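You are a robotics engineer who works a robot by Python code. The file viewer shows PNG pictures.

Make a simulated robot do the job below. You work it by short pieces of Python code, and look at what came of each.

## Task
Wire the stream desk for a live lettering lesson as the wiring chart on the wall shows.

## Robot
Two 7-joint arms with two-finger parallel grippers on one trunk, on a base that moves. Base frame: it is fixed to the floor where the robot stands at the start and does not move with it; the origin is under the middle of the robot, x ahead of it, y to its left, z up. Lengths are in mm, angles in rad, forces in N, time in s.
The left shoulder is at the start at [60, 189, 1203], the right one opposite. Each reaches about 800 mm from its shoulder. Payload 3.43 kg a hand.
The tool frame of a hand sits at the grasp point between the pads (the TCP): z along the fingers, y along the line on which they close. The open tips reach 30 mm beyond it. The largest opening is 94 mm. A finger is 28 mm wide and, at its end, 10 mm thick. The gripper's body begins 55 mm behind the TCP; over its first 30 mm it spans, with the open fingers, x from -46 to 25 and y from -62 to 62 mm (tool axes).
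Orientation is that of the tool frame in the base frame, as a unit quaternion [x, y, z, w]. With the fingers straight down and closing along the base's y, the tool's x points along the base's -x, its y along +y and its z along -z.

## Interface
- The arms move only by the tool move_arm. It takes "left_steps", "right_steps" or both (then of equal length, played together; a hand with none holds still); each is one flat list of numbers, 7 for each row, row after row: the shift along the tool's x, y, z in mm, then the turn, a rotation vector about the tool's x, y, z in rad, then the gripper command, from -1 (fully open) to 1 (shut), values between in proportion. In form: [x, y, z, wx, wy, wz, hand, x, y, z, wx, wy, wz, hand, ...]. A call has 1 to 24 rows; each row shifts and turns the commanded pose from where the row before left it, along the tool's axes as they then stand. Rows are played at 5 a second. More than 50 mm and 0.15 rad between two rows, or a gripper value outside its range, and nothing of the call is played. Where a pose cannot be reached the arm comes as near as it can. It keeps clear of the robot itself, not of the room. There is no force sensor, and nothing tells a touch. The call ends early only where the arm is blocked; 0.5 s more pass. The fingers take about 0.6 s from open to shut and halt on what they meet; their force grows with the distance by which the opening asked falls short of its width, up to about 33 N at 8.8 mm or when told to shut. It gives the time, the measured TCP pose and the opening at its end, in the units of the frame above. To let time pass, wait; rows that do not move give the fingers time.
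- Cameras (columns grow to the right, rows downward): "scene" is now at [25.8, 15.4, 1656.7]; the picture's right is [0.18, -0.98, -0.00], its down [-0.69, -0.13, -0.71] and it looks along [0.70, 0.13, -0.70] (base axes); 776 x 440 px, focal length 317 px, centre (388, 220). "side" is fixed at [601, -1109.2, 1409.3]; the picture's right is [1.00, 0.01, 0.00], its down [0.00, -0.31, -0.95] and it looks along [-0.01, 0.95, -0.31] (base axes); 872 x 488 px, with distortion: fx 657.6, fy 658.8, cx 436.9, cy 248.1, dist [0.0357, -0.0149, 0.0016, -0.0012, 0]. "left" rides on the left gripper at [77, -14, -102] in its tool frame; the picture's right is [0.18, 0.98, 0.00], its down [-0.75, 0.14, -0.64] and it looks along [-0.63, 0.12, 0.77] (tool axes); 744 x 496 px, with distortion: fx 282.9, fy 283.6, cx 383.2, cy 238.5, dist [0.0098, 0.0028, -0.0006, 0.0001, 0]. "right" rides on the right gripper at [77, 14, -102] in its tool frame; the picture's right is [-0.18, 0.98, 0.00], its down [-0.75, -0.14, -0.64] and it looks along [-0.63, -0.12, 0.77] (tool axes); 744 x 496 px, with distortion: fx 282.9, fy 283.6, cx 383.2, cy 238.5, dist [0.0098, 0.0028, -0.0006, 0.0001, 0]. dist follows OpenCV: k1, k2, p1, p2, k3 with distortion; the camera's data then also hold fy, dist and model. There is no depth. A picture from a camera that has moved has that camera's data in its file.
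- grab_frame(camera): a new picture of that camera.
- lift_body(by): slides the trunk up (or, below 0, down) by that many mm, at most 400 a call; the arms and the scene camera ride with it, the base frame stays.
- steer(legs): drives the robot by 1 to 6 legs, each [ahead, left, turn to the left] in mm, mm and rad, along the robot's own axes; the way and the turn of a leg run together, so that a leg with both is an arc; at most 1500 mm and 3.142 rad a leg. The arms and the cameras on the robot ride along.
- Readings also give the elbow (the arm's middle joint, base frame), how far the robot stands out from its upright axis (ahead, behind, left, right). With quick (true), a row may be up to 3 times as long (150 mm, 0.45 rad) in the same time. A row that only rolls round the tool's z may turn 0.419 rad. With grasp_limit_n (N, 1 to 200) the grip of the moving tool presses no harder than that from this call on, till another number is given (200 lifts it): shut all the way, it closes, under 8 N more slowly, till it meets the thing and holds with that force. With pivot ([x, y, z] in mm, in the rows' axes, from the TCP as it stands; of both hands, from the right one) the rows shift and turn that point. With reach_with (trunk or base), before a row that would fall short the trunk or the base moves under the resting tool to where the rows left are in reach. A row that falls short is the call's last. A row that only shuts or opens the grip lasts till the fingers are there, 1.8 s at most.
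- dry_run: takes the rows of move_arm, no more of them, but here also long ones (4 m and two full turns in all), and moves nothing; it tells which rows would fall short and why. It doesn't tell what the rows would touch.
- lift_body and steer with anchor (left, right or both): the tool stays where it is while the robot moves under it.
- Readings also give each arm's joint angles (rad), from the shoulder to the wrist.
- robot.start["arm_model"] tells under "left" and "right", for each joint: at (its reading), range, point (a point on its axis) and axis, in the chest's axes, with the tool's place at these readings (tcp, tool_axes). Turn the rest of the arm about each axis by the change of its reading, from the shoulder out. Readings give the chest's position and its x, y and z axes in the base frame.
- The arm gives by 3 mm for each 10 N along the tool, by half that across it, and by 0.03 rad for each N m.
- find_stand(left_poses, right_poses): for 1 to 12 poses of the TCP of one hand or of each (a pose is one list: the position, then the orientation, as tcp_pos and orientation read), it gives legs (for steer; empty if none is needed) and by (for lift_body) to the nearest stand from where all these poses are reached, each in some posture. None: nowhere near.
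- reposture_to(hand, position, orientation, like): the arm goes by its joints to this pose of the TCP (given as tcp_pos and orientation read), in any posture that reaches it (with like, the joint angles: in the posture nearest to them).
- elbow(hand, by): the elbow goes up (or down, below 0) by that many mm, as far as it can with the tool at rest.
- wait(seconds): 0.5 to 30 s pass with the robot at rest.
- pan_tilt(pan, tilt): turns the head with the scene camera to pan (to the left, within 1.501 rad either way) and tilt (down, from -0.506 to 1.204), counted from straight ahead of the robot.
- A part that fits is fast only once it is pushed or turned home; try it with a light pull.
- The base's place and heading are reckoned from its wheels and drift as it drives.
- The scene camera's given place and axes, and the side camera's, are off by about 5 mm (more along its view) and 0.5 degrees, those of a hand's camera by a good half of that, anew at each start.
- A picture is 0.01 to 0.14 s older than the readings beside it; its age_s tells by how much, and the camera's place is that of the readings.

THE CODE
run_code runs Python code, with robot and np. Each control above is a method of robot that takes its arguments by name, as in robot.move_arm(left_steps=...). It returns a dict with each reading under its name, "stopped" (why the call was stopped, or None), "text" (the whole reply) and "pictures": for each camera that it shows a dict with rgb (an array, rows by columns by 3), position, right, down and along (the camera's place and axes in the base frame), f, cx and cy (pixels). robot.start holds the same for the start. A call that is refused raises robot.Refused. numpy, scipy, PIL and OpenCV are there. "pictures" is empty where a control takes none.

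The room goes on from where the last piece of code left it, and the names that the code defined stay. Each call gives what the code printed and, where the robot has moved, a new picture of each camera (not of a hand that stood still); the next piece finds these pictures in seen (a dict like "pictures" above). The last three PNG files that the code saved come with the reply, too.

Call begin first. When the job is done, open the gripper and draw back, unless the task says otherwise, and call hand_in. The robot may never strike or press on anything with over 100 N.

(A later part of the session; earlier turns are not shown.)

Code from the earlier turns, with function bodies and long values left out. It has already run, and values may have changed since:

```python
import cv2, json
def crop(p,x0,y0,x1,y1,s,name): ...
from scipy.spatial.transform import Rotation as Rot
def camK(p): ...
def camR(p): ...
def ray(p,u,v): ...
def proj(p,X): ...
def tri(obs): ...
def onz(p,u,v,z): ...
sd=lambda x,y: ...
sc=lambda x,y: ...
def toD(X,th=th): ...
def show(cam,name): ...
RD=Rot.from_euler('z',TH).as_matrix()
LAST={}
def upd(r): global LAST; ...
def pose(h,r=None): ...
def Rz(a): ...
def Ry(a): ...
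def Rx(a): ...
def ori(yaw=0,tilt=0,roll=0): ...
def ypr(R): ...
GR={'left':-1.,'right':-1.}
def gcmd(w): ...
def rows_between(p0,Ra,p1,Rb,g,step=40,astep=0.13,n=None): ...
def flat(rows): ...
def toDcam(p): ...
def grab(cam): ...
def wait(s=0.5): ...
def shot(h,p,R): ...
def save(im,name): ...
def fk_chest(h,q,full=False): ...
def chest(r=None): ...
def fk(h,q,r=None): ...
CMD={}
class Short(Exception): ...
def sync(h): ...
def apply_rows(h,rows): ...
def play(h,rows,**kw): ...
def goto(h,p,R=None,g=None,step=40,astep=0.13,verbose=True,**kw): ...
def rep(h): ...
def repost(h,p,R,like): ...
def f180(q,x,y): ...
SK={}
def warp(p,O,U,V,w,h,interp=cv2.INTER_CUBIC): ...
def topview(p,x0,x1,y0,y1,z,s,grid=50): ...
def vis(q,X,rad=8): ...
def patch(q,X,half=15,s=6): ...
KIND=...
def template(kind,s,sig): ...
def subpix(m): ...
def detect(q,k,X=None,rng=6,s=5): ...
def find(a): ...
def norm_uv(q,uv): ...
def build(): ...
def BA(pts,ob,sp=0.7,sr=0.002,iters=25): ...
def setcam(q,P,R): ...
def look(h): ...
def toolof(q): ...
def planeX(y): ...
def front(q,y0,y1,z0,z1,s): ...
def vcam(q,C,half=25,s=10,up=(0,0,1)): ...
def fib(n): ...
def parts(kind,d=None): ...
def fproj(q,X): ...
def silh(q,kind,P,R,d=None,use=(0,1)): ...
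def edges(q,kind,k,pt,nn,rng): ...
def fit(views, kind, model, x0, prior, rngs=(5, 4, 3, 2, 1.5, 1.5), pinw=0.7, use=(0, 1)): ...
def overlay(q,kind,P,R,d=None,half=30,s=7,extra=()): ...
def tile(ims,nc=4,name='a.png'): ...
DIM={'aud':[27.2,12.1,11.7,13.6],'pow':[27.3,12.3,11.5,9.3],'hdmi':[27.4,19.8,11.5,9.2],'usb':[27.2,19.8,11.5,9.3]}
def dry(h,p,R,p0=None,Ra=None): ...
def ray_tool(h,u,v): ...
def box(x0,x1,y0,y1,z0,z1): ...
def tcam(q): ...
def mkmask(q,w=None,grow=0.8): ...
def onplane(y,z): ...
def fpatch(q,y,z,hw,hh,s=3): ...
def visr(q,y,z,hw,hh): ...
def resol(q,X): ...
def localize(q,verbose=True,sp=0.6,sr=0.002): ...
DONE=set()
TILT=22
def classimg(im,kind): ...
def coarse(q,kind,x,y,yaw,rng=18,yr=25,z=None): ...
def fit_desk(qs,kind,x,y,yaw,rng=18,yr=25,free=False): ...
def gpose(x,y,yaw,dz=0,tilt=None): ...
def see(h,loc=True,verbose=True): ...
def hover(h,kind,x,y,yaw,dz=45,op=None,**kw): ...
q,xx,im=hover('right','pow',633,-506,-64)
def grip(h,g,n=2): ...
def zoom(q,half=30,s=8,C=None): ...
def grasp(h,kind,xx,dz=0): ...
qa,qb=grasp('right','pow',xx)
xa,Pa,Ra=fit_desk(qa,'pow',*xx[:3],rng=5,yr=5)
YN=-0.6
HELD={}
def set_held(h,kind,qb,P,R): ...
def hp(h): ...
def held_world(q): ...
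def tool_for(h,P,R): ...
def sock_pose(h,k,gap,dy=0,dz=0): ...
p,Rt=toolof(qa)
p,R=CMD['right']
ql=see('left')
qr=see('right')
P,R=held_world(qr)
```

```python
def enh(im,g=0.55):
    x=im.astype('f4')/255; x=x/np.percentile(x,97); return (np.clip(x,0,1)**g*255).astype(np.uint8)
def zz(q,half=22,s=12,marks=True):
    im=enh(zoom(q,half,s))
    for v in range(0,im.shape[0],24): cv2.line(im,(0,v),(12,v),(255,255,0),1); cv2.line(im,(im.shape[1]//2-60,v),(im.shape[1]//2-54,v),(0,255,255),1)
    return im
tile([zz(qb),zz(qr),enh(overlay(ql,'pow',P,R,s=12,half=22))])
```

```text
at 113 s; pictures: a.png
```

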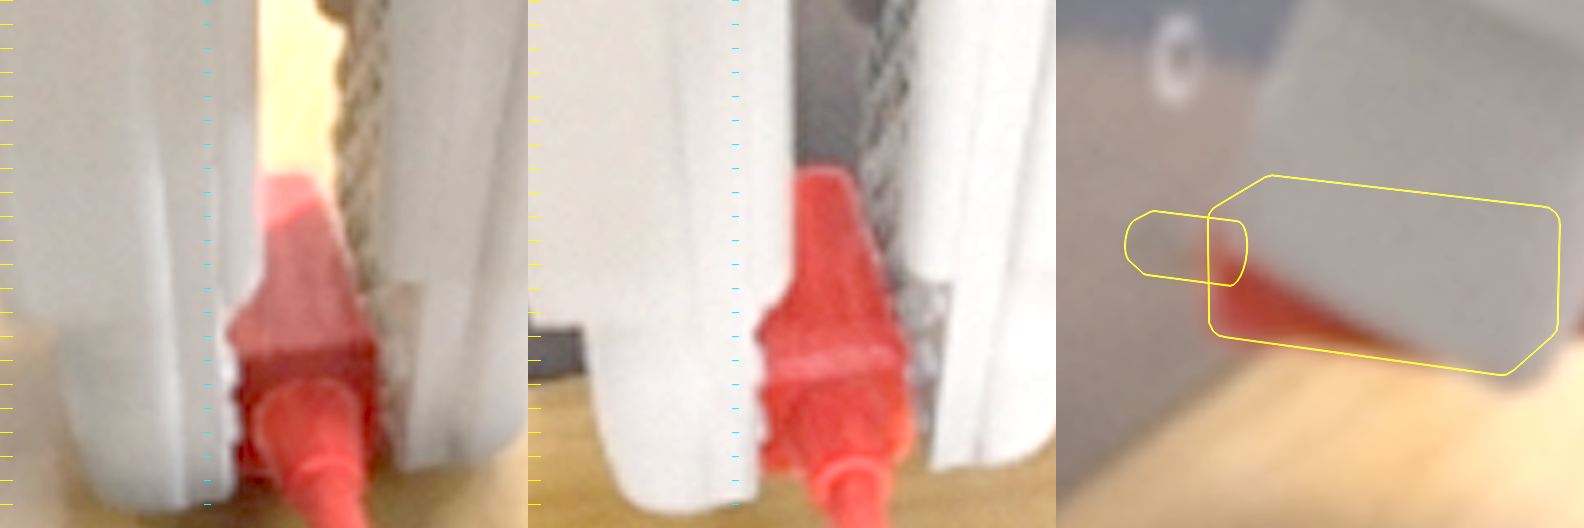

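```python
def state(h,k,q):
    P,R=held_world(q); tip=P+R[:,0]*DIM[KIND[k]][3]; e=Rz(YN).T@(tip-SK[k])
    ang=Rot.from_matrix(Rz(YN).T@R).as_rotvec()
    pc,Rc=CMD[h]; tc=pc+Rc@(HELD[h]['t']+HELD[h]['R'][:,0]*DIM[KIND[k]][3]); ec=Rz(YN).T@(tc-SK[k])
    print('  tip',e,'ang',np.degrees(ang),'cmd',ec,'lag',ec-e,'w',LAST[h+'_grip_width']); return e,ang,ec
def nudge(h,d,ang=None,step=3,n=None):
    p,R=CMD[h]; R2=R; p2=p+Rz(YN)@np.array(d,float)
    if ang is not None:
        dR=Rot.from_rotvec(Rz(YN)@ang).as_matrix(); tip=p+R@(HELD[h]['t']+HELD[h]['R'][:,0]*DIM[HELD[h]['kind']][3])
        R2=dR@R; p2=p2+(tip+dR@(p-tip)-p)
    play(h,rows_between(p,R,p2,R2,GR[h],step=step,n=n))
def servo(h,k,gap=3,dy=0,dz=0,tol=0.25,n=4):
    for i in range(n):
        q=see(h,verbose=(i==0)); e,ang,ec=state(h,k,q); d=np.array([-gap,dy,dz])-e
        if abs(d[0])<0.8 and np.abs(d[1:]).max()<tol and np.abs(ang).max()<0.012: break
        if i<n-1: nudge(h,d,-ang if np.abs(ang).max()>0.006 else None,step=6)
    return q,e
q,e=servo('right','SU_19')
ims=[zz(q)]
nudge('right',[-e[0]+2.5,0,0],step=2); q=see('right'); e,_,_=state('right','SU_19',q); ims.append(zz(q))
ql=see('left'); ims.append(enh(overlay(ql,'pow',*held_world(q),s=12,half=22,extra=[SK['SU_19']])))
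tile(ims)
```

```text
loc right n 6 2 dx [-0.93  0.33 -0.37 -0.69  1.2   1.19] res 0.05
  tip [-22.05  -0.25  -1.94] ang [ 0.07  0.18 -0.09] cmd [-22.  -0.   0.] lag [0.05 0.25 1.94] w 11.7
  tip [-3.67  0.6   0.39] ang [ 0.11  0.08 -0.01] cmd [-2.95  0.25  1.94] lag [ 0.72 -0.34  1.54] w 11.7
  tip [-3.05  0.13 -0.13] ang [ 0.07 -0.01 -0.08] cmd [-2.28 -0.34  1.54] lag [ 0.77 -0.47  1.68] w 11.8
 loc right n 9 3 dx [-0.41  0.12 -0.38 -0.47  0.58  1.35] res 0.06
  tip [ 1.84 -0.64 -0.48] ang [ 0.03  0.2  -0.2 ] cmd [ 3.27 -0.34  1.54] lag [1.43 0.3  2.03] w 11.8
 loc left n 4 2 dx [-0.65  0.31 -0.11  0.46  0.54 -0.23] res 0.22
at 119 s; pictures: scene, right, side, a.png
```

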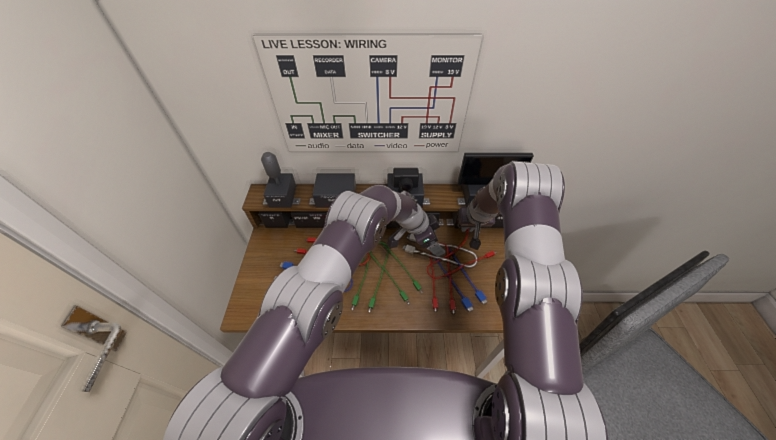

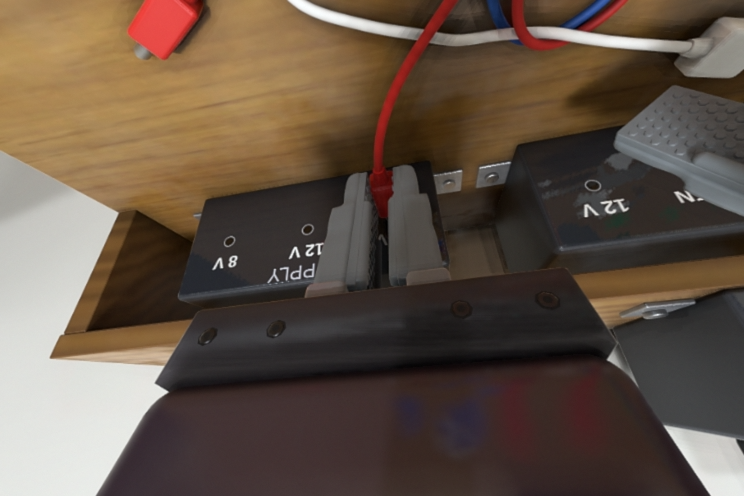

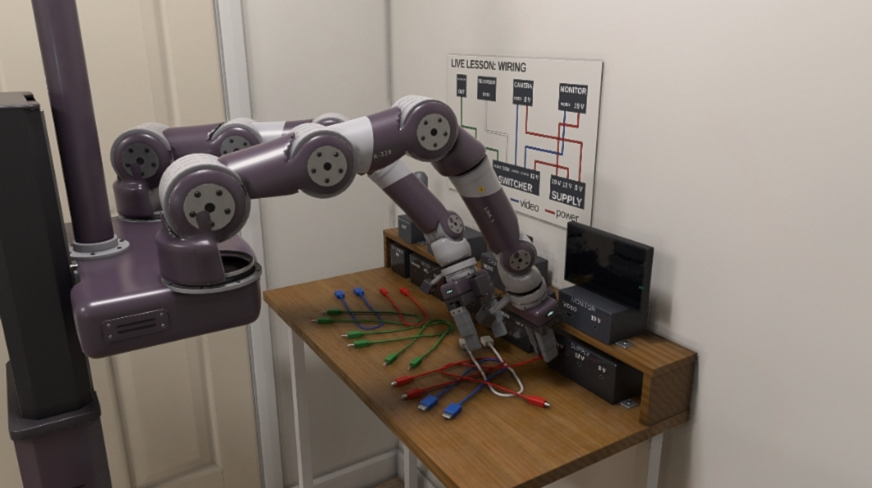

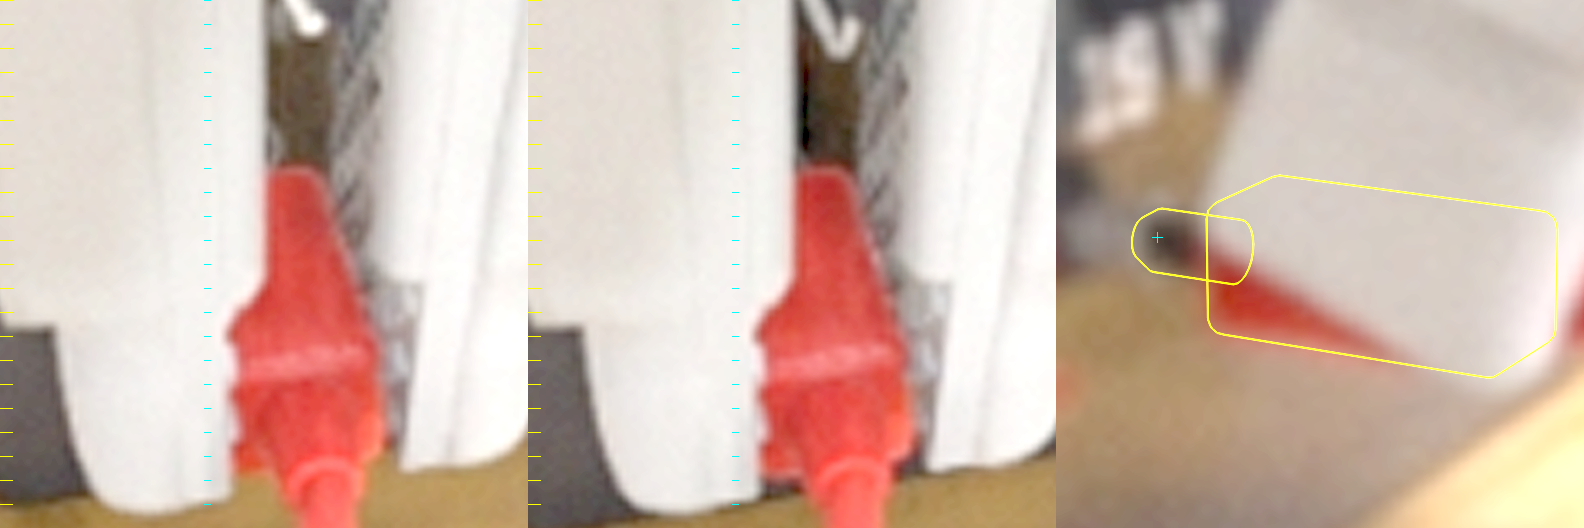

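```python
ims=[]
for d in(3,3):
    nudge('right',[d,0,0],step=1.5); q=see('right'); e,_,ec=state('right','SU_19',q); ims.append(zz(q))
    if ec[0]-e[0]>3.5: break
ql=see('left'); ims.append(enh(overlay(ql,'pow',*held_world(q),s=12,half=22,extra=[SK['SU_19']])))
tile(ims)
```

```text
loc right n 10 3 dx [-0.07 -0.02 -0.34  0.7   0.11  0.21] res 0.08
  tip [ 3.37 -0.67 -0.49] ang [-0.01  0.23 -0.3 ] cmd [ 6.27 -0.34  1.54] lag [2.9  0.32 2.03] w 11.8
 loc right n 10 3 dx [-0.04  0.07 -0.97  0.01  0.63  1.1 ] res 0.08
  tip [ 5.03 -0.7  -0.51] ang [ 0.01  0.45 -0.3 ] cmd [ 9.27 -0.34  1.54] lag [4.24 0.36 2.05] w 11.8
 loc left n 4 2 dx [-0.61  0.29 -0.09  0.48  0.47 -0.22] res 0.23
at 122 s; pictures: scene, side, a.png
```

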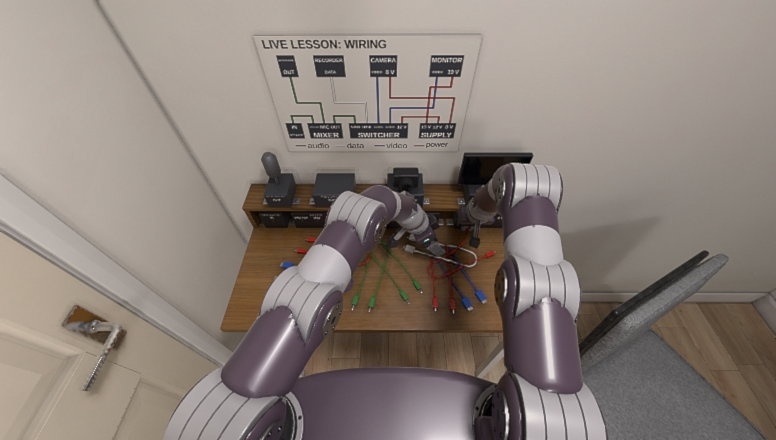

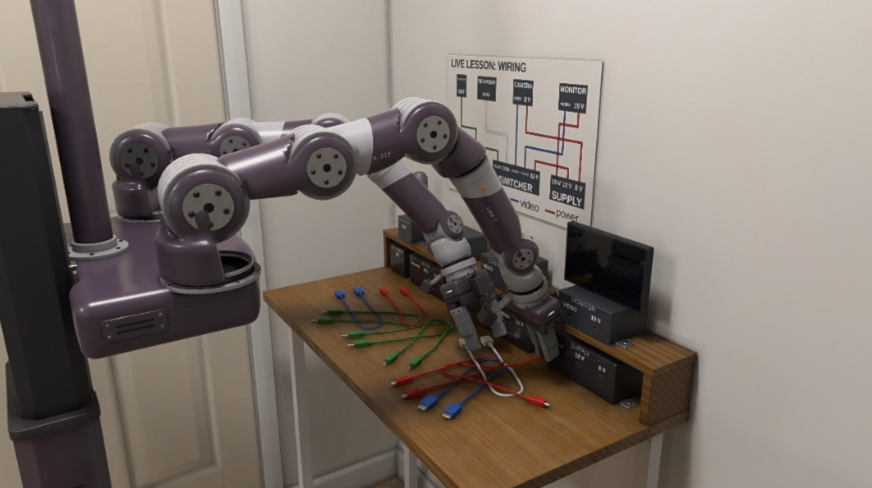

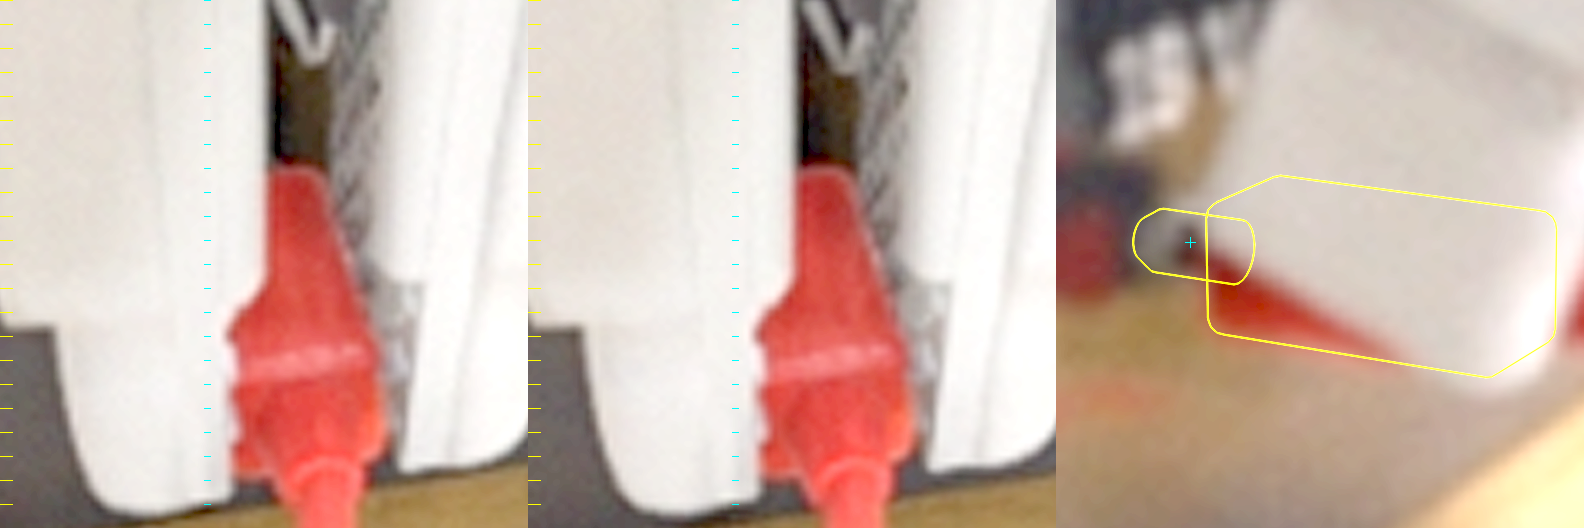

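```python
ims=[]
nudge('right',[0,-0.6,-0.8]); q=see('right'); e,_,ec=state('right','SU_19',q)
for d in(2,2,2):
    nudge('right',[d,0,0],step=1); q=see('right',verbose=False); e,_,ec=state('right','SU_19',q); ims.append(zz(q))
    if ec[0]-e[0]>6.5: break
ql=see('left'); ims=ims[-2:]; ims.append(enh(overlay(ql,'pow',*held_world(q),s=12,half=22,extra=[SK['SU_19']])))
tile(ims)
```

```text
loc right n 10 3 dx [-0.07  0.05 -0.96 -0.2   0.69  1.36] res 0.07
  tip [ 5.06 -0.71 -0.51] ang [ 0.1   0.44 -0.24] cmd [ 9.27 -0.94  0.74] lag [ 4.21 -0.24  1.25] w 11.8
  tip [ 5.87 -0.71 -0.55] ang [ 0.1   0.55 -0.22] cmd [11.27 -0.94  0.74] lag [ 5.4  -0.23  1.29] w 11.8
  tip [ 9.36 -0.75 -0.58] ang [ 0.06  0.39 -0.15] cmd [13.27 -0.94  0.74] lag [ 3.91 -0.2   1.33] w 11.8
  tip [10.18 -0.72 -0.58] ang [ 0.06  0.36 -0.19] cmd [15.27 -0.94  0.74] lag [ 5.09 -0.22  1.32] w 11.8
 loc left n 4 2 dx [-0.13 -0.05 -0.72  0.81  0.97 -0.45] res 0.22
at 127 s; pictures: scene, right, side, a.png
```

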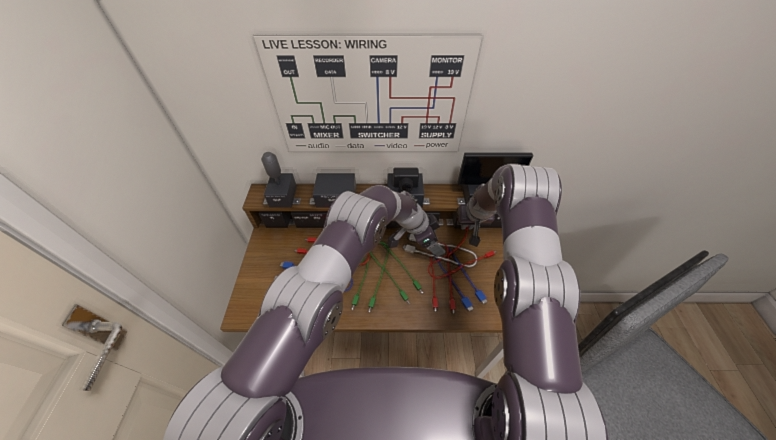

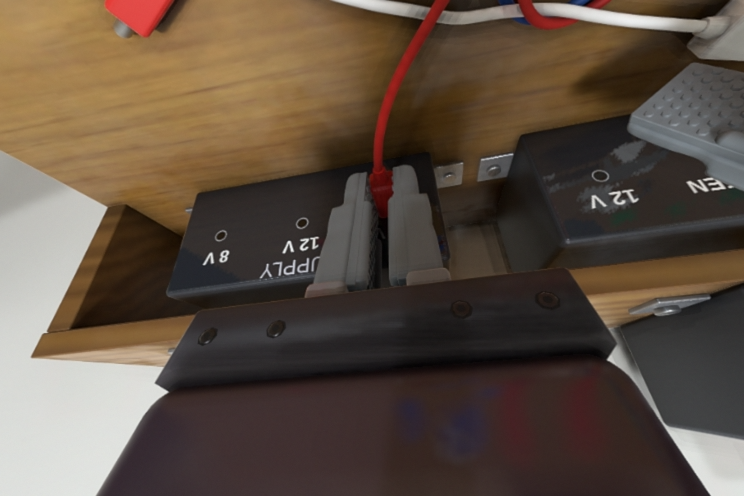

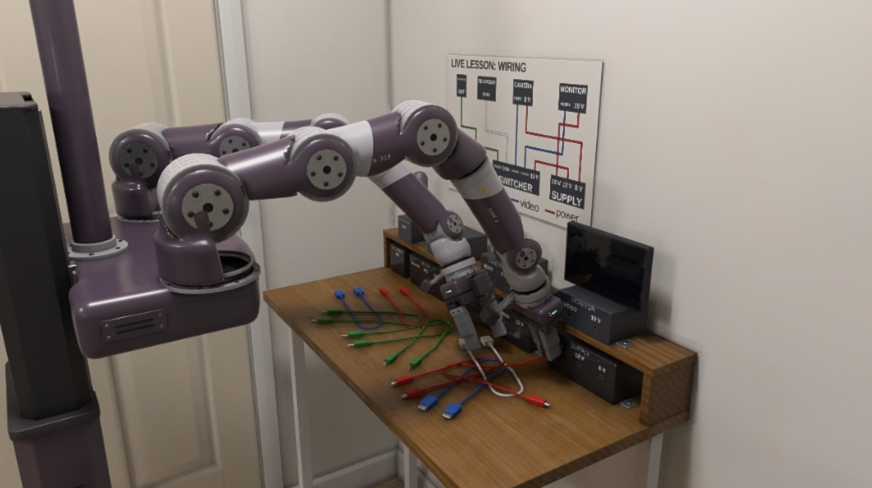

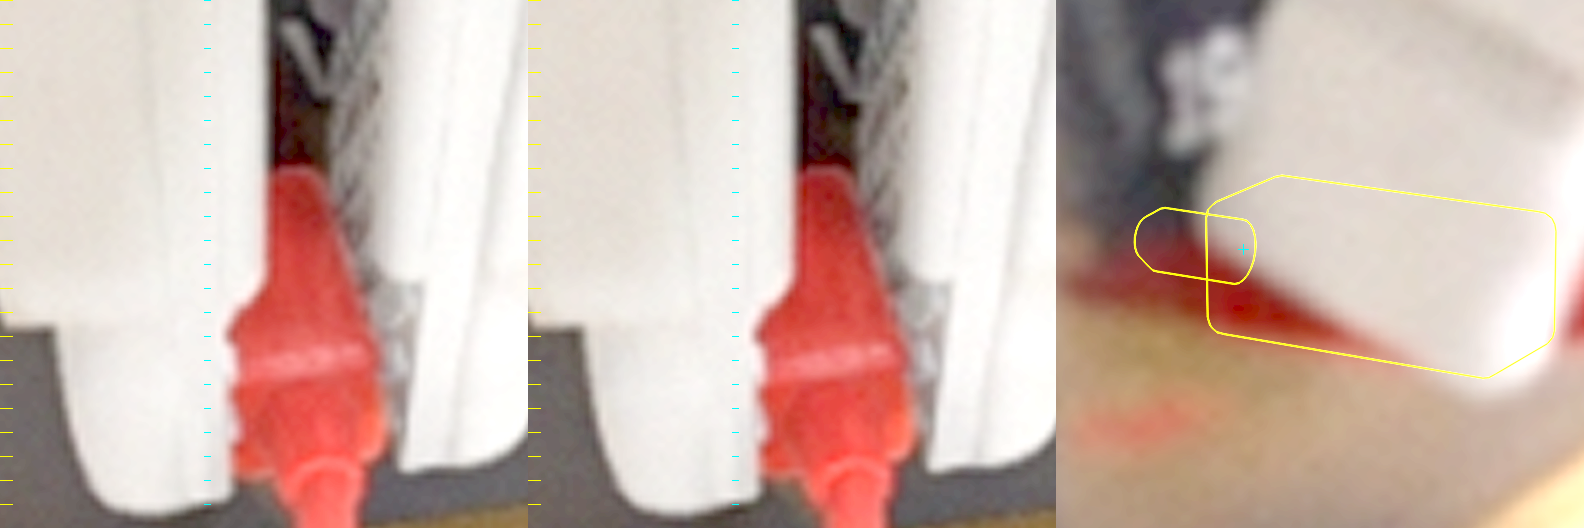

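```python
for d in(1.5,-3,-3,-1.5,-1.5):
    nudge('right',[d,0,0],step=1); q=see('right',verbose=False); e,_,ec=state('right','SU_19',q); print(pose('right')[0]-CMD['right'][0],LAST['robot x, y, heading'])
```

```text
tip [10.2  -0.79 -0.64] ang [ 0.13  0.67 -0.16] cmd [16.77 -0.94  0.74] lag [ 6.58 -0.16  1.38] w 11.8
[-6.45  0.2   0.68] [127.6, -144.5, 0.582]
  tip [10.21 -0.8  -0.59] ang [ 0.08  0.33 -0.08] cmd [13.77 -0.94  0.74] lag [ 3.56 -0.15  1.34] w 11.8
[-3.59  0.14  0.48] [127.7, -144.4, 0.582]
  tip [10.21 -0.81 -0.57] ang [ 0.09  0.1  -0.11] cmd [10.77 -0.94  0.74] lag [ 0.56 -0.13  1.31] w 11.8
[-0.67  0.16  0.28] [127.7, -144.4, 0.582]
  tip [10.19 -0.76 -0.5 ] ang [ 0.01 -0.23 -0.13] cmd [ 9.27 -0.94  0.74] lag [-0.92 -0.19  1.24] w 11.8
[0.69 0.12 0.18] [127.7, -144.4, 0.582]
  tip [10.17 -0.77 -0.49] ang [ 0.03 -0.31 -0.19] cmd [ 7.77 -0.94  0.74] lag [-2.39 -0.18  1.24] w 11.8
[2.11 0.16 0.08] [127.7, -144.4, 0.582]
at 133 s; pictures: scene, side
```

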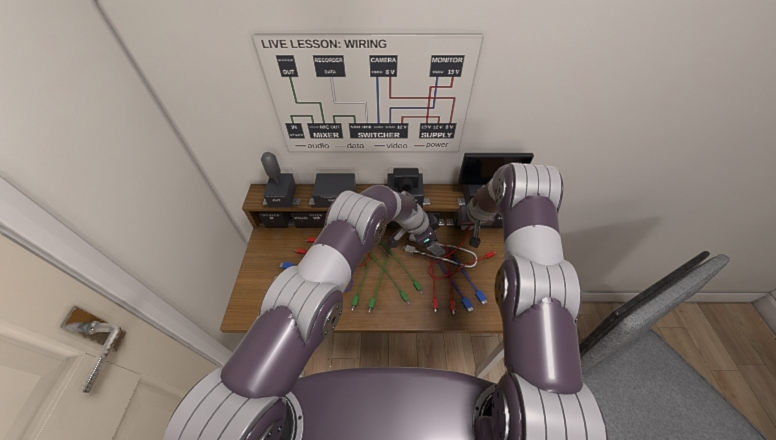

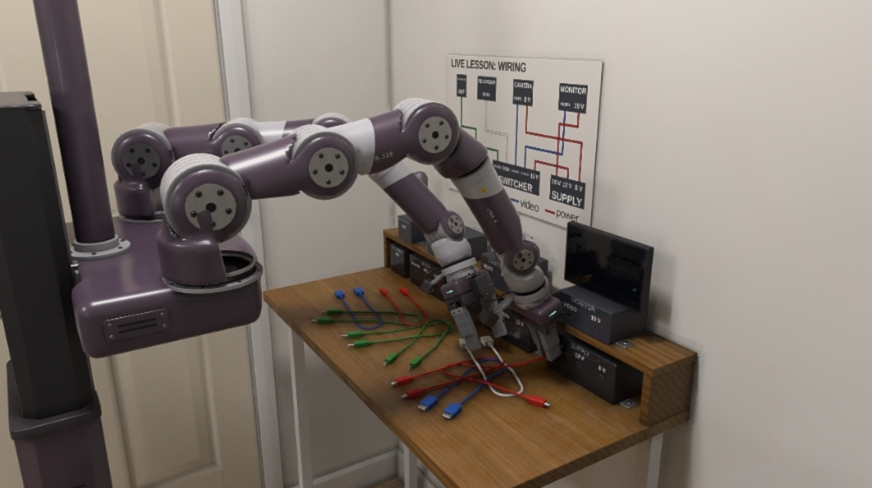

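```python
ZP=807.2; ZG=835.6
YOFF={'right':-0.3,'left':None}
def release(h,k,up=45,back=14):
    W=DIM[KIND[k]][1]
    grip(h,gcmd(W+12),4)
    p,R=CMD[h]; goto(h,p+[-back,0,3],step=7,verbose=False); goto(h,p+[-back-20,0,up],step=20,verbose=False)
    DONE.add(k); HELD.pop(h,None)
nudge('right',[3.2,0,0],step=1.5)
release('right','SU_19')
goto('left',[560,-200,920],ori(-40,15),g=-1)
goto('right',[600,-500,900],ori(25,15),g=-1); q=see('right')
ims=[overlay(q,'pow',SK['SU_19'],Rz(YN),s=8)]
goto('right',[520,-400,980],ori(0,0)); q=see('right')
ims.append(topview(q,380,700,-600,-200,807,2.2)); tile(ims)
```

```text
left p [ 559.51 -200.16  919.2 ] err [-0.49 -0.16 -0.8 ] ypr [-40.01  14.94   0.31] w 94.2 q [-0.38  1.09 -0.12  1.66  0.29  0.27 -0.59] t 139.1
right p [ 600.01 -498.55  899.4 ] err [ 0.01  1.45 -0.6 ] ypr [24.94 15.02 -0.2 ] w 93.3 q [ 0.3   1.19 -0.14  1.52  0.46  0.4  -1.15] t 140.5
 loc right n 19 1 dx [-0.4   0.29 -0.42  1.1   1.51  0.66] res 0.04
right p [ 520.63 -398.    980.5 ] err [0.63 2.   0.5 ] ypr [ 0.23 -0.    0.  ] w 93.3 q [ 0.05  0.86 -0.12  1.85 -0.    0.55 -0.05] t 142.3
localize: too few
at 143 s; pictures: scene, right, left, side, a.png
```

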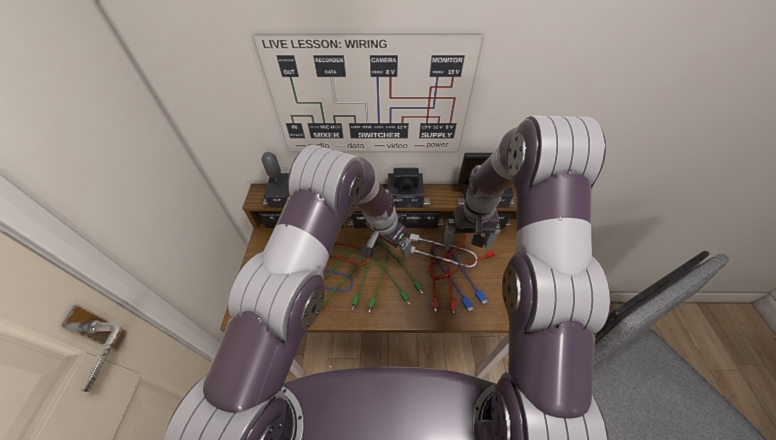

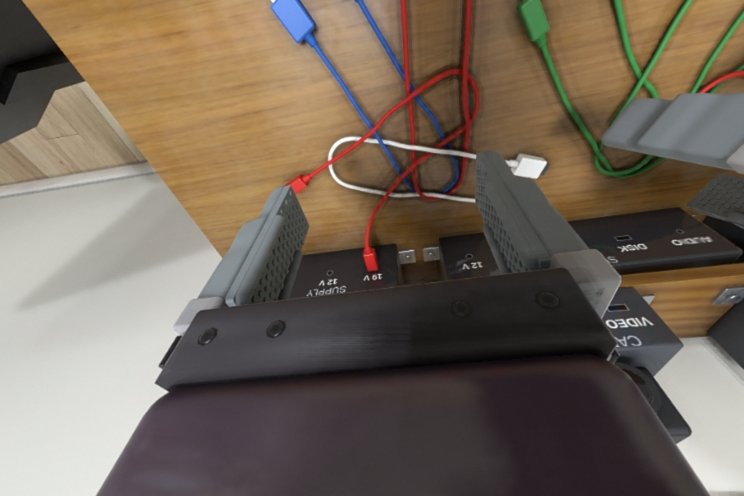

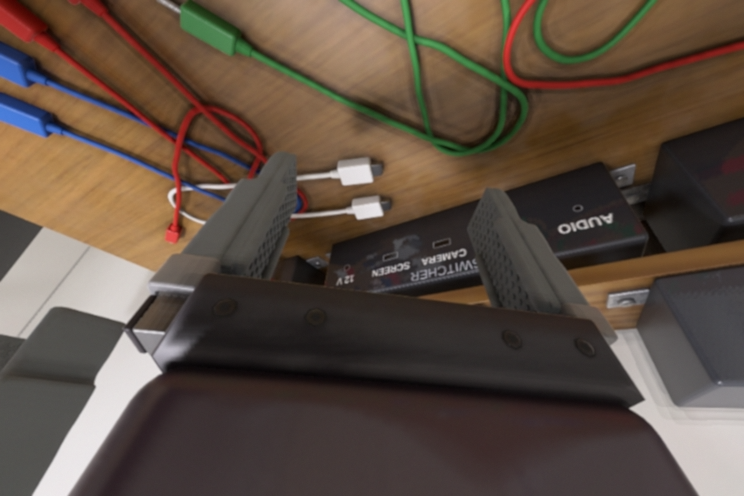

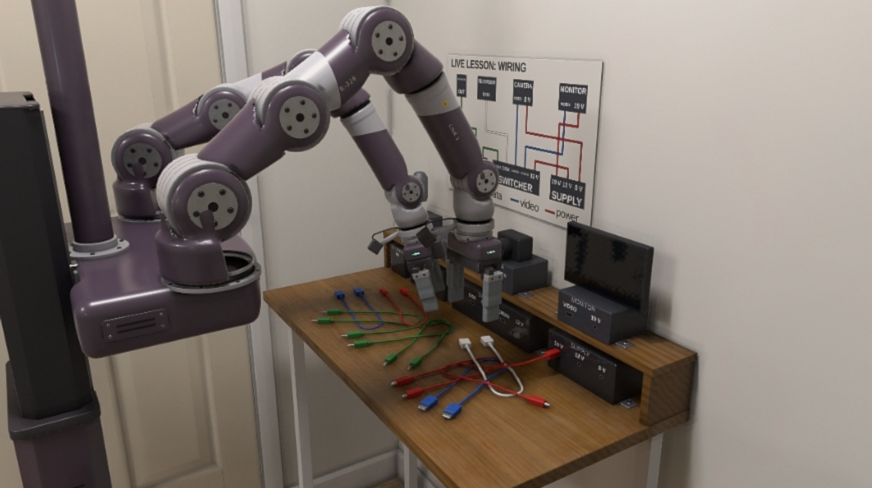

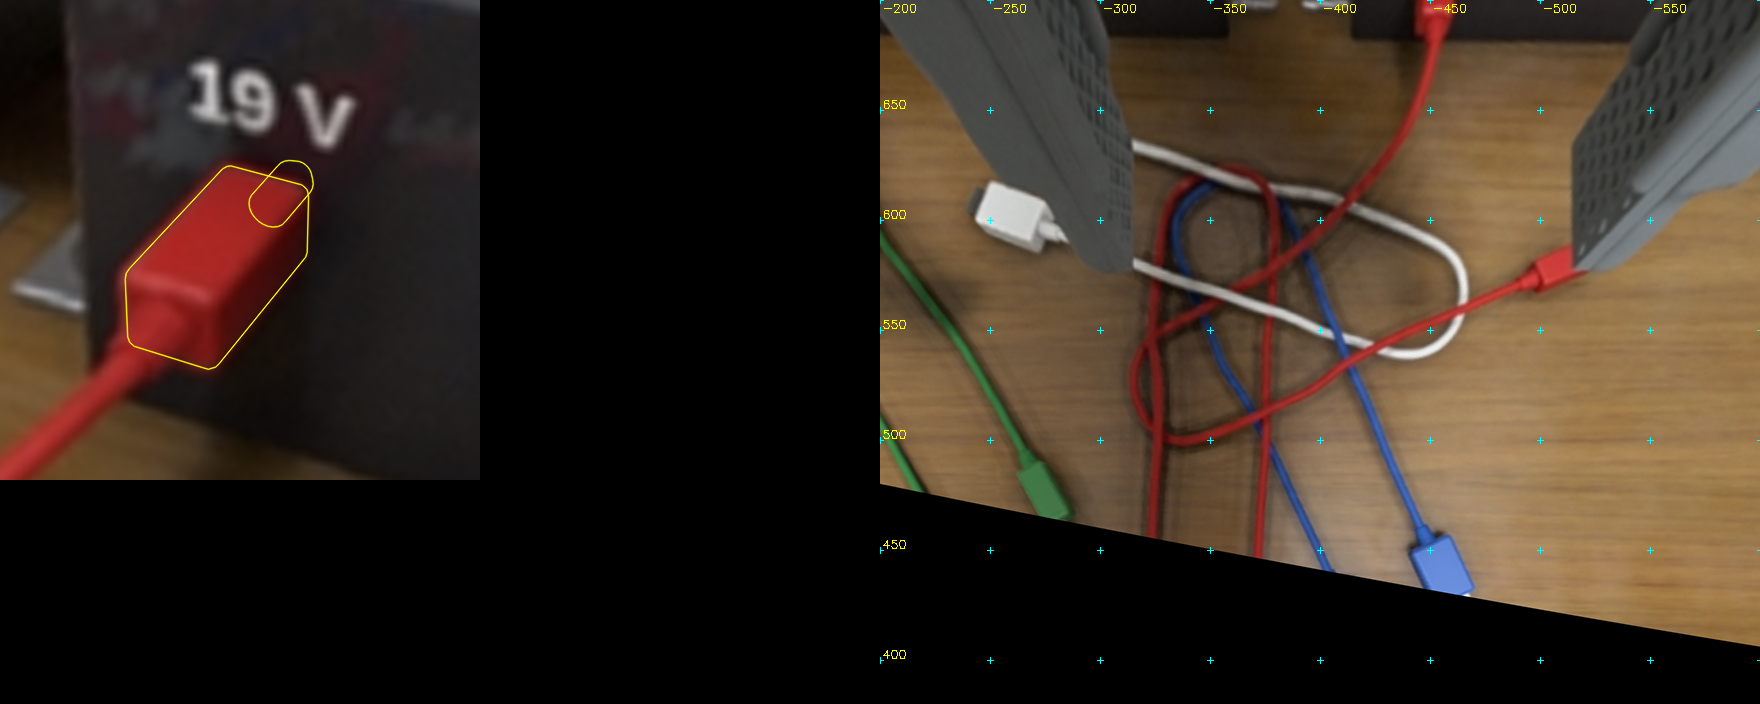

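```python
OD=np.zeros(3)
def pose(h,r=None):
    r=r or LAST
    return RD.T@np.array(r[h+'_tcp_pos'],float)+OD, RD.T@Rot.from_quat(r[h+'_orientation']).as_matrix()
def toDcam(p):
    q=dict(p)
    for k in('position','right','down','along'): q[k]=RD.T@np.array(p[k],float)
    q['position']=q['position']+OD
    return q
def repost(h,p,R,like):
    r=upd(robot.reposture_to(hand=h,position=[float(x) for x in RD@(np.array(p,float)-OD)],orientation=[float(x) for x in Rot.from_matrix(RD@R).as_quat()],like=[float(x) for x in like]))
    CMD[h]=(np.array(p,float),R); rep(h); return r
def resync(h):
    q=look(h); CMD[h]=toolof(q)
def drive(legs):
    r=upd(robot.steer(legs=legs)); print(r['stopped'],r['robot x, y, heading'],r['stands out']); wait(0.5); resync('left'); resync('right')
def lift(by):
    r=upd(robot.lift_body(by=by)); wait(0.5); print(r['stopped'],r['trunk travel left (down, up)']); resync('left'); resync('right')
def pick(h,kind,x,y,yaw,free=False,dz=0,op=None,**kw):
    q,xx,im=hover(h,kind,x,y,yaw,op=op,free=free,**kw)
    return q,xx,im
def take(h,kind,q,xx,dz=0,free=False):
    p,R=gpose(*xx[:3],dz); off=np.clip(toolof(q)[0]-q['cmd'][0],-3,3)*0.6
    goto(h,p-off+[0,0,12],R,step=25,verbose=False); goto(h,p-off,R,step=6,verbose=False)
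    qa=see(h,False); print(' at bottom',toolof(qa)[0]-p)
    xa,Pa,Ra=fit_desk(qa,kind,*xx[:3],rng=6,yr=5,free=free)
    grip(h,gcmd(DIM[kind][1]+5),2); grip(h,1,3); qb=see(h,False)
    set_held(h,kind,qa,Pa,Ra)
    if YOFF[h] is not None: HELD[h]['t'][1]=YOFF[h]
    HELD[h]['qb']=qb; print(' w',LAST[h+'_grip_width'])
    return [overlay(qa,kind,Pa,Ra,s=6),enh(overlay(qb,kind,*held_world(qb),s=6))]
goto('left',[430,100,1000],ori(0,0))
drive([[0,120,0]])
goto('right',[540,-100,940],ori(45,15)); q=see('right')
print(dry('right',*gpose(598.4,94,81)))
```

```text
left p [ 428.29  101.   1000.3 ] err [-1.71  1.    0.3 ] ypr [-0.1  -0.33  0.1 ] w 94.2 q [ 0.29  0.63 -0.03  2.15 -0.01  0.4  -0.28] t 145.8
None [64.7, -37.2, 0.578] [533.0, 250.0, 352.0, 270.0]
right p [ 539.25 -101.16  941.8 ] err [-0.75 -1.16  1.8 ] ypr [44.62 15.06 -0.2 ] w 93.3 q [-0.28  0.92 -0.    1.78  0.53  0.24 -1.  ] t 150.5
 loc right n 21 4 dx [-0.24 -0.35 -0.79  2.18  0.77  0.32] res 0.12
every row is in reach
at 151 s; pictures: scene, right, left, side
```

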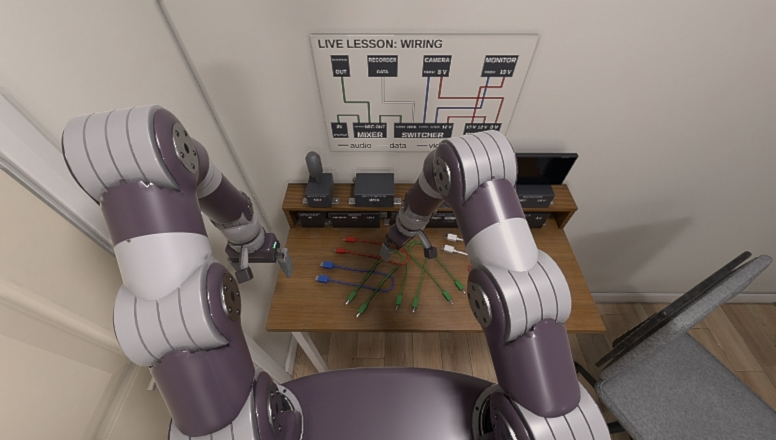

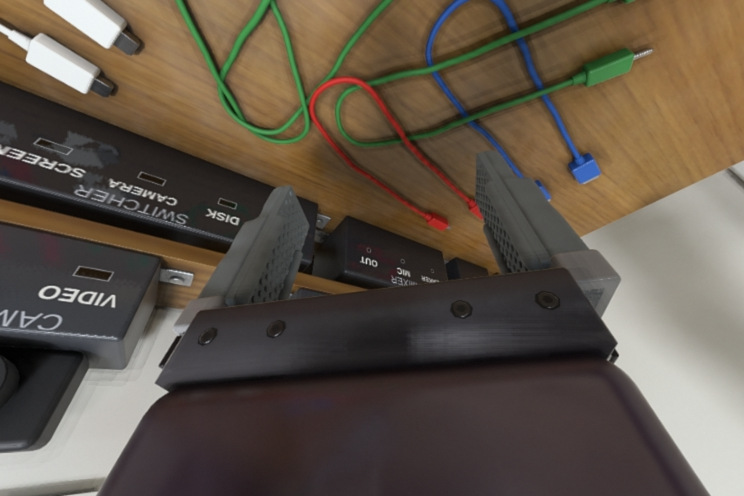

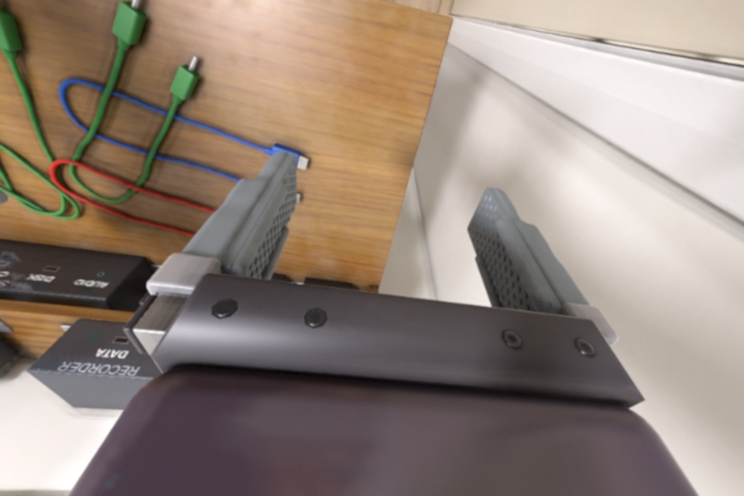

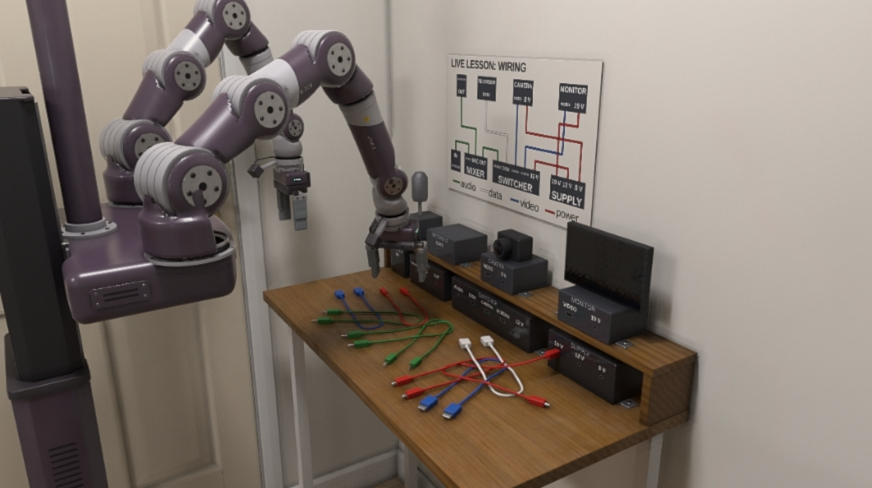

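```python
q,xx,im=pick('right','pow',598.4,94,81)
ims=[im]+take('right','pow',q,xx)
p,R=CMD['right']; goto('right',p+[-10,0,60],step=20)
tile(ims)
```

```text
right p [594.33  65.39 880.4 ] err [ 0.23 -1.45 -0.2 ] ypr [80.81 21.46  0.18] w 36.0 q [-0.47  1.46 -0.13  0.97  0.49  0.68 -1.31] t 152.5
 plug pow [599.19  92.95  80.9   -0.1   -0.19  -0.47] e 0.23 n 122 coarse 0.88
 at bottom [-0.38 -0.11  0.74]
 plug pow [599.01  93.43  80.88  -0.07  -0.14  -0.53] e 0.25 n 120 coarse 0.54
 held [-15.31  -0.08  37.54] pitch 0.14
 w 11.6
right p [584.12  65.86 897.6 ] err [-0.4  -0.51  1.07] ypr [80.75 22.04  0.16] w 11.6 q [-0.47  1.35 -0.09  1.07  0.53  0.64 -1.34] t 158.6
at 159 s; pictures: scene, right, side, a.png
```

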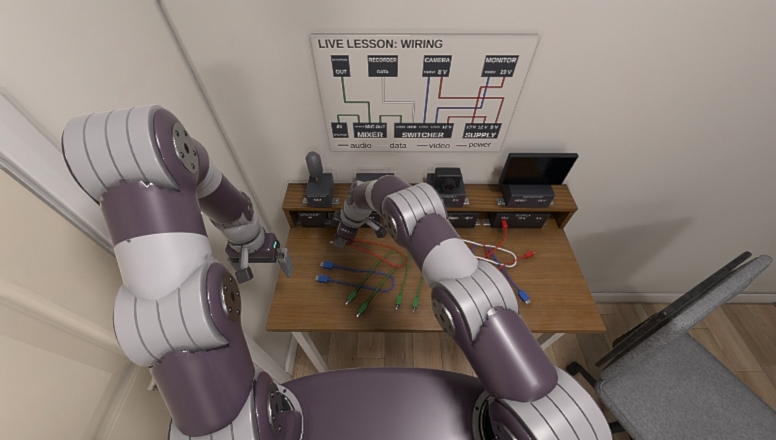

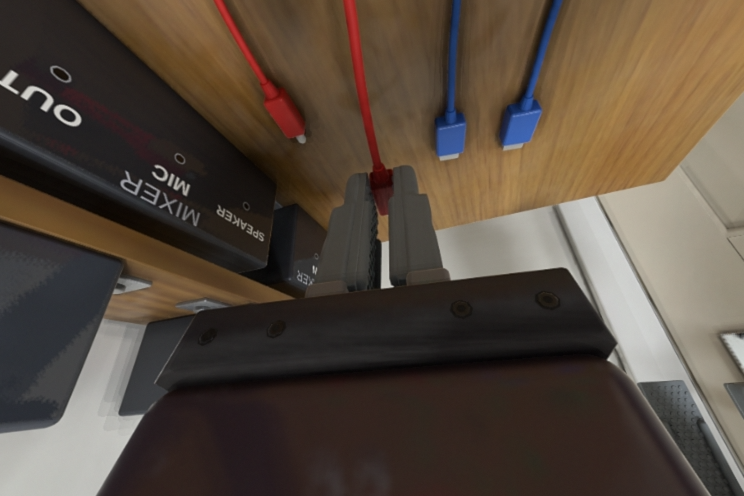

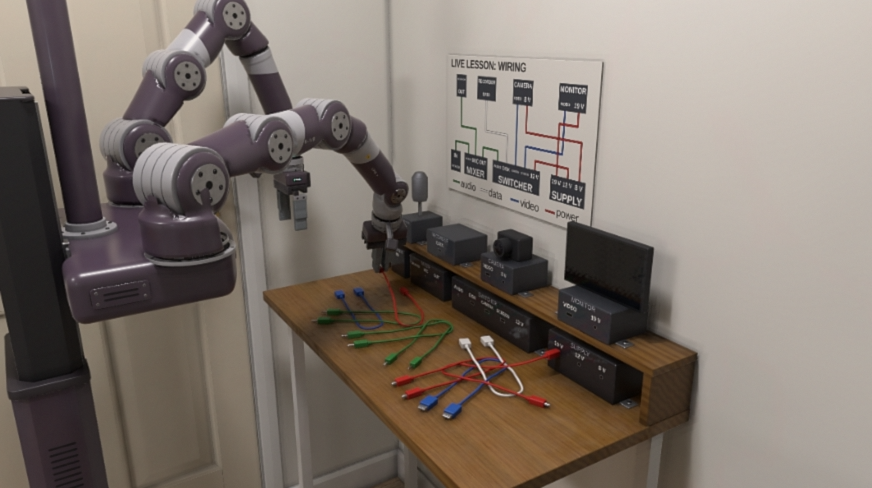

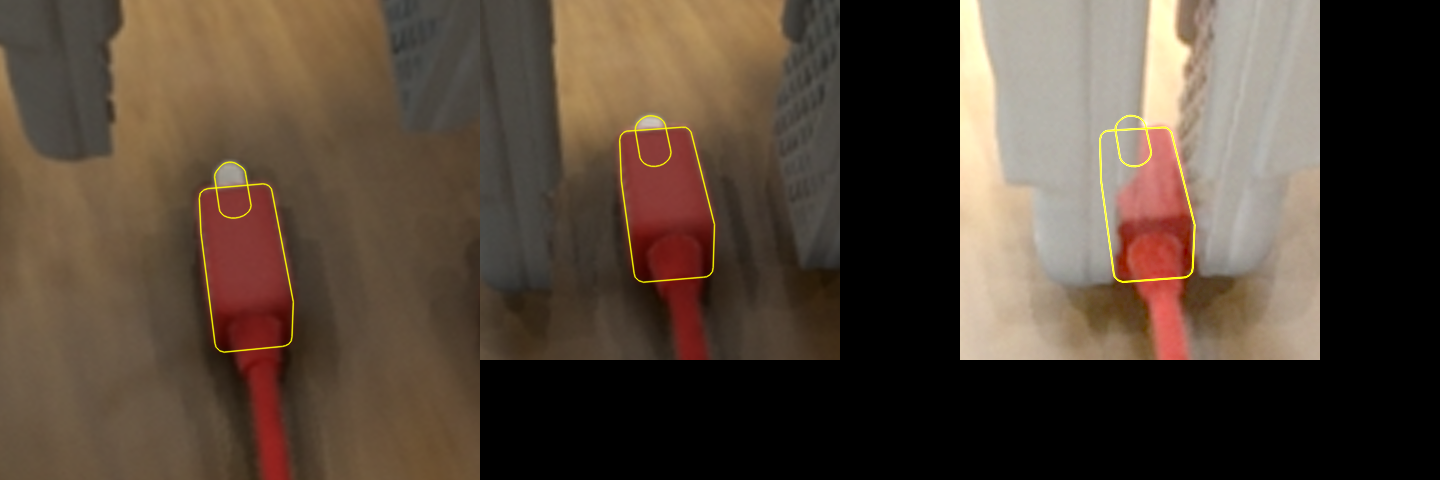

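```python
goto('right',[540,-10,1090],ori(50,22),step=25)
lift(200); rep('right')
```

```text
right p [ 540.05  -10.71 1089.9 ] err [ 0.05 -0.71 -0.1 ] ypr [49.92 21.83 -0.41] w 11.6 q [-0.44  0.65 -0.04  1.72  0.33  0.49 -0.69] t 161.0
None [-975.0, 15.0]
right p [ 541.37   -9.79 1290.1 ] err [0.69 0.07 0.34] ypr [50.08 21.83 -0.44] w 11.6 q [-0.44  0.64 -0.02  1.71  0.32  0.49 -0.69] t 164.8
at 166 s; pictures: scene, right, left, side
```

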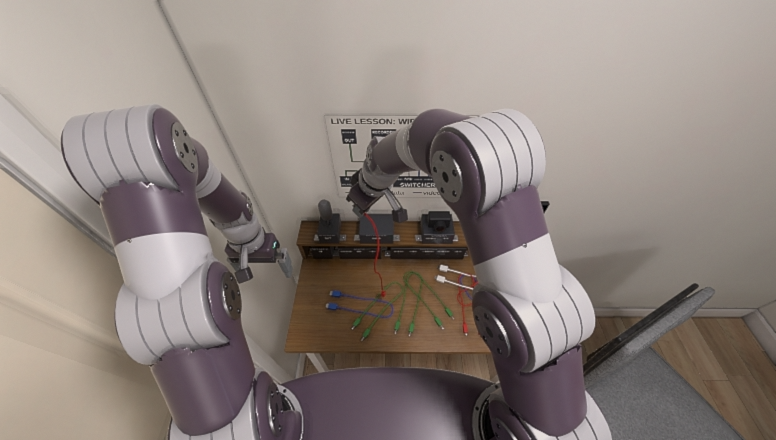

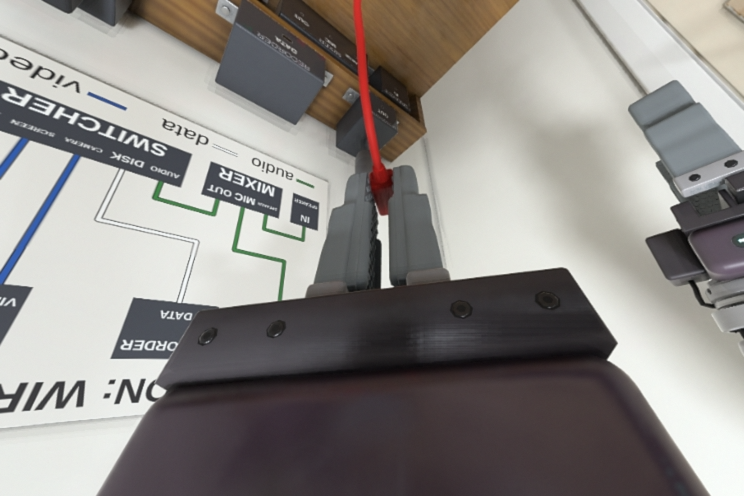

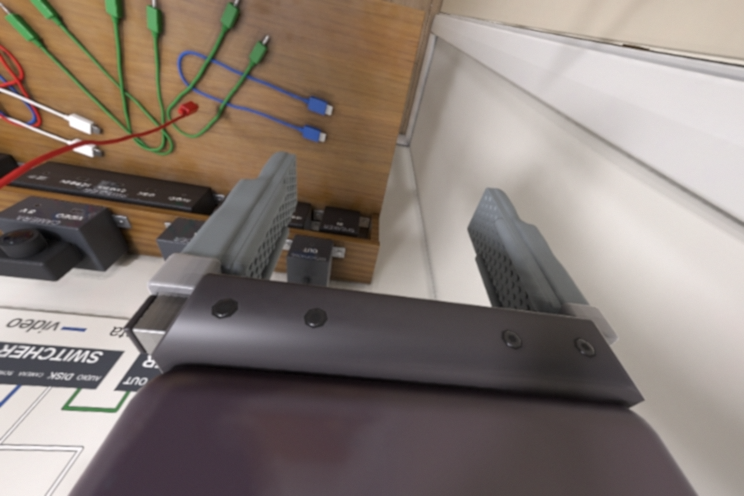

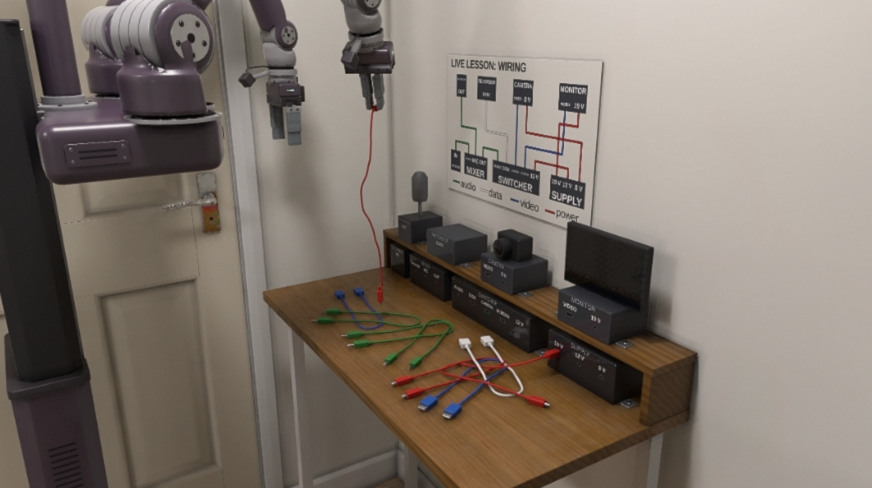

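```python
drive([[0,-120,0]])
goto('right',[540,-350,1300],ori(10,22),step=20)
goto('right',[610,-595,1290],ori(0,22),step=15); wait(2)
s=grab('side'); c=grab('scene')
goto('right',[600,-595,1250],step=10)
goto('right',[540,-595,1200],step=12)
goto('right',[460,-590,1120],step=15)
tile([s['rgb'][:,300:],c['rgb'][:,300:]])
```

```text
None [129.9, -141.4, 0.58] [545.0, 251.0, 350.0, 277.0]
right p [ 540.48 -352.19 1300.8 ] err [ 0.48 -2.19  0.8 ] ypr [ 9.94 22.24  0.13] w 11.6 q [-0.03  0.41  0.05  1.97  0.17  0.33 -0.3 ] t 174.5
right p [ 610.11 -596.99 1290.7 ] err [ 0.11 -1.99  0.7 ] ypr [ 0.08 22.07  0.14] w 11.6 q [ 0.47  0.78 -0.02  1.42  0.29  0.64 -0.68] t 179.2
right p [ 599.68 -596.49 1250.9 ] err [-0.32 -1.49  0.9 ] ypr [ 0.08 22.07  0.14] w 11.6 q [ 0.48  0.79  0.03  1.47  0.36  0.53 -0.76] t 183.6
right p [ 537.58 -595.85 1200.1 ] err [-2.42 -0.85  0.1 ] ypr [ 0.08 22.07  0.14] w 11.6 q [ 0.55  0.69  0.21  1.65  0.67  0.33 -1.16] t 185.5
right p [ 458.82 -591.24 1120.5 ] err [-1.18 -1.24  0.5 ] ypr [ 0.05 22.05  0.15] w 11.6 q [ 0.65  0.46  0.84  1.49  1.42  0.23 -2.03] t 187.7
at 188 s; pictures: scene, right, left, side, a.png
```

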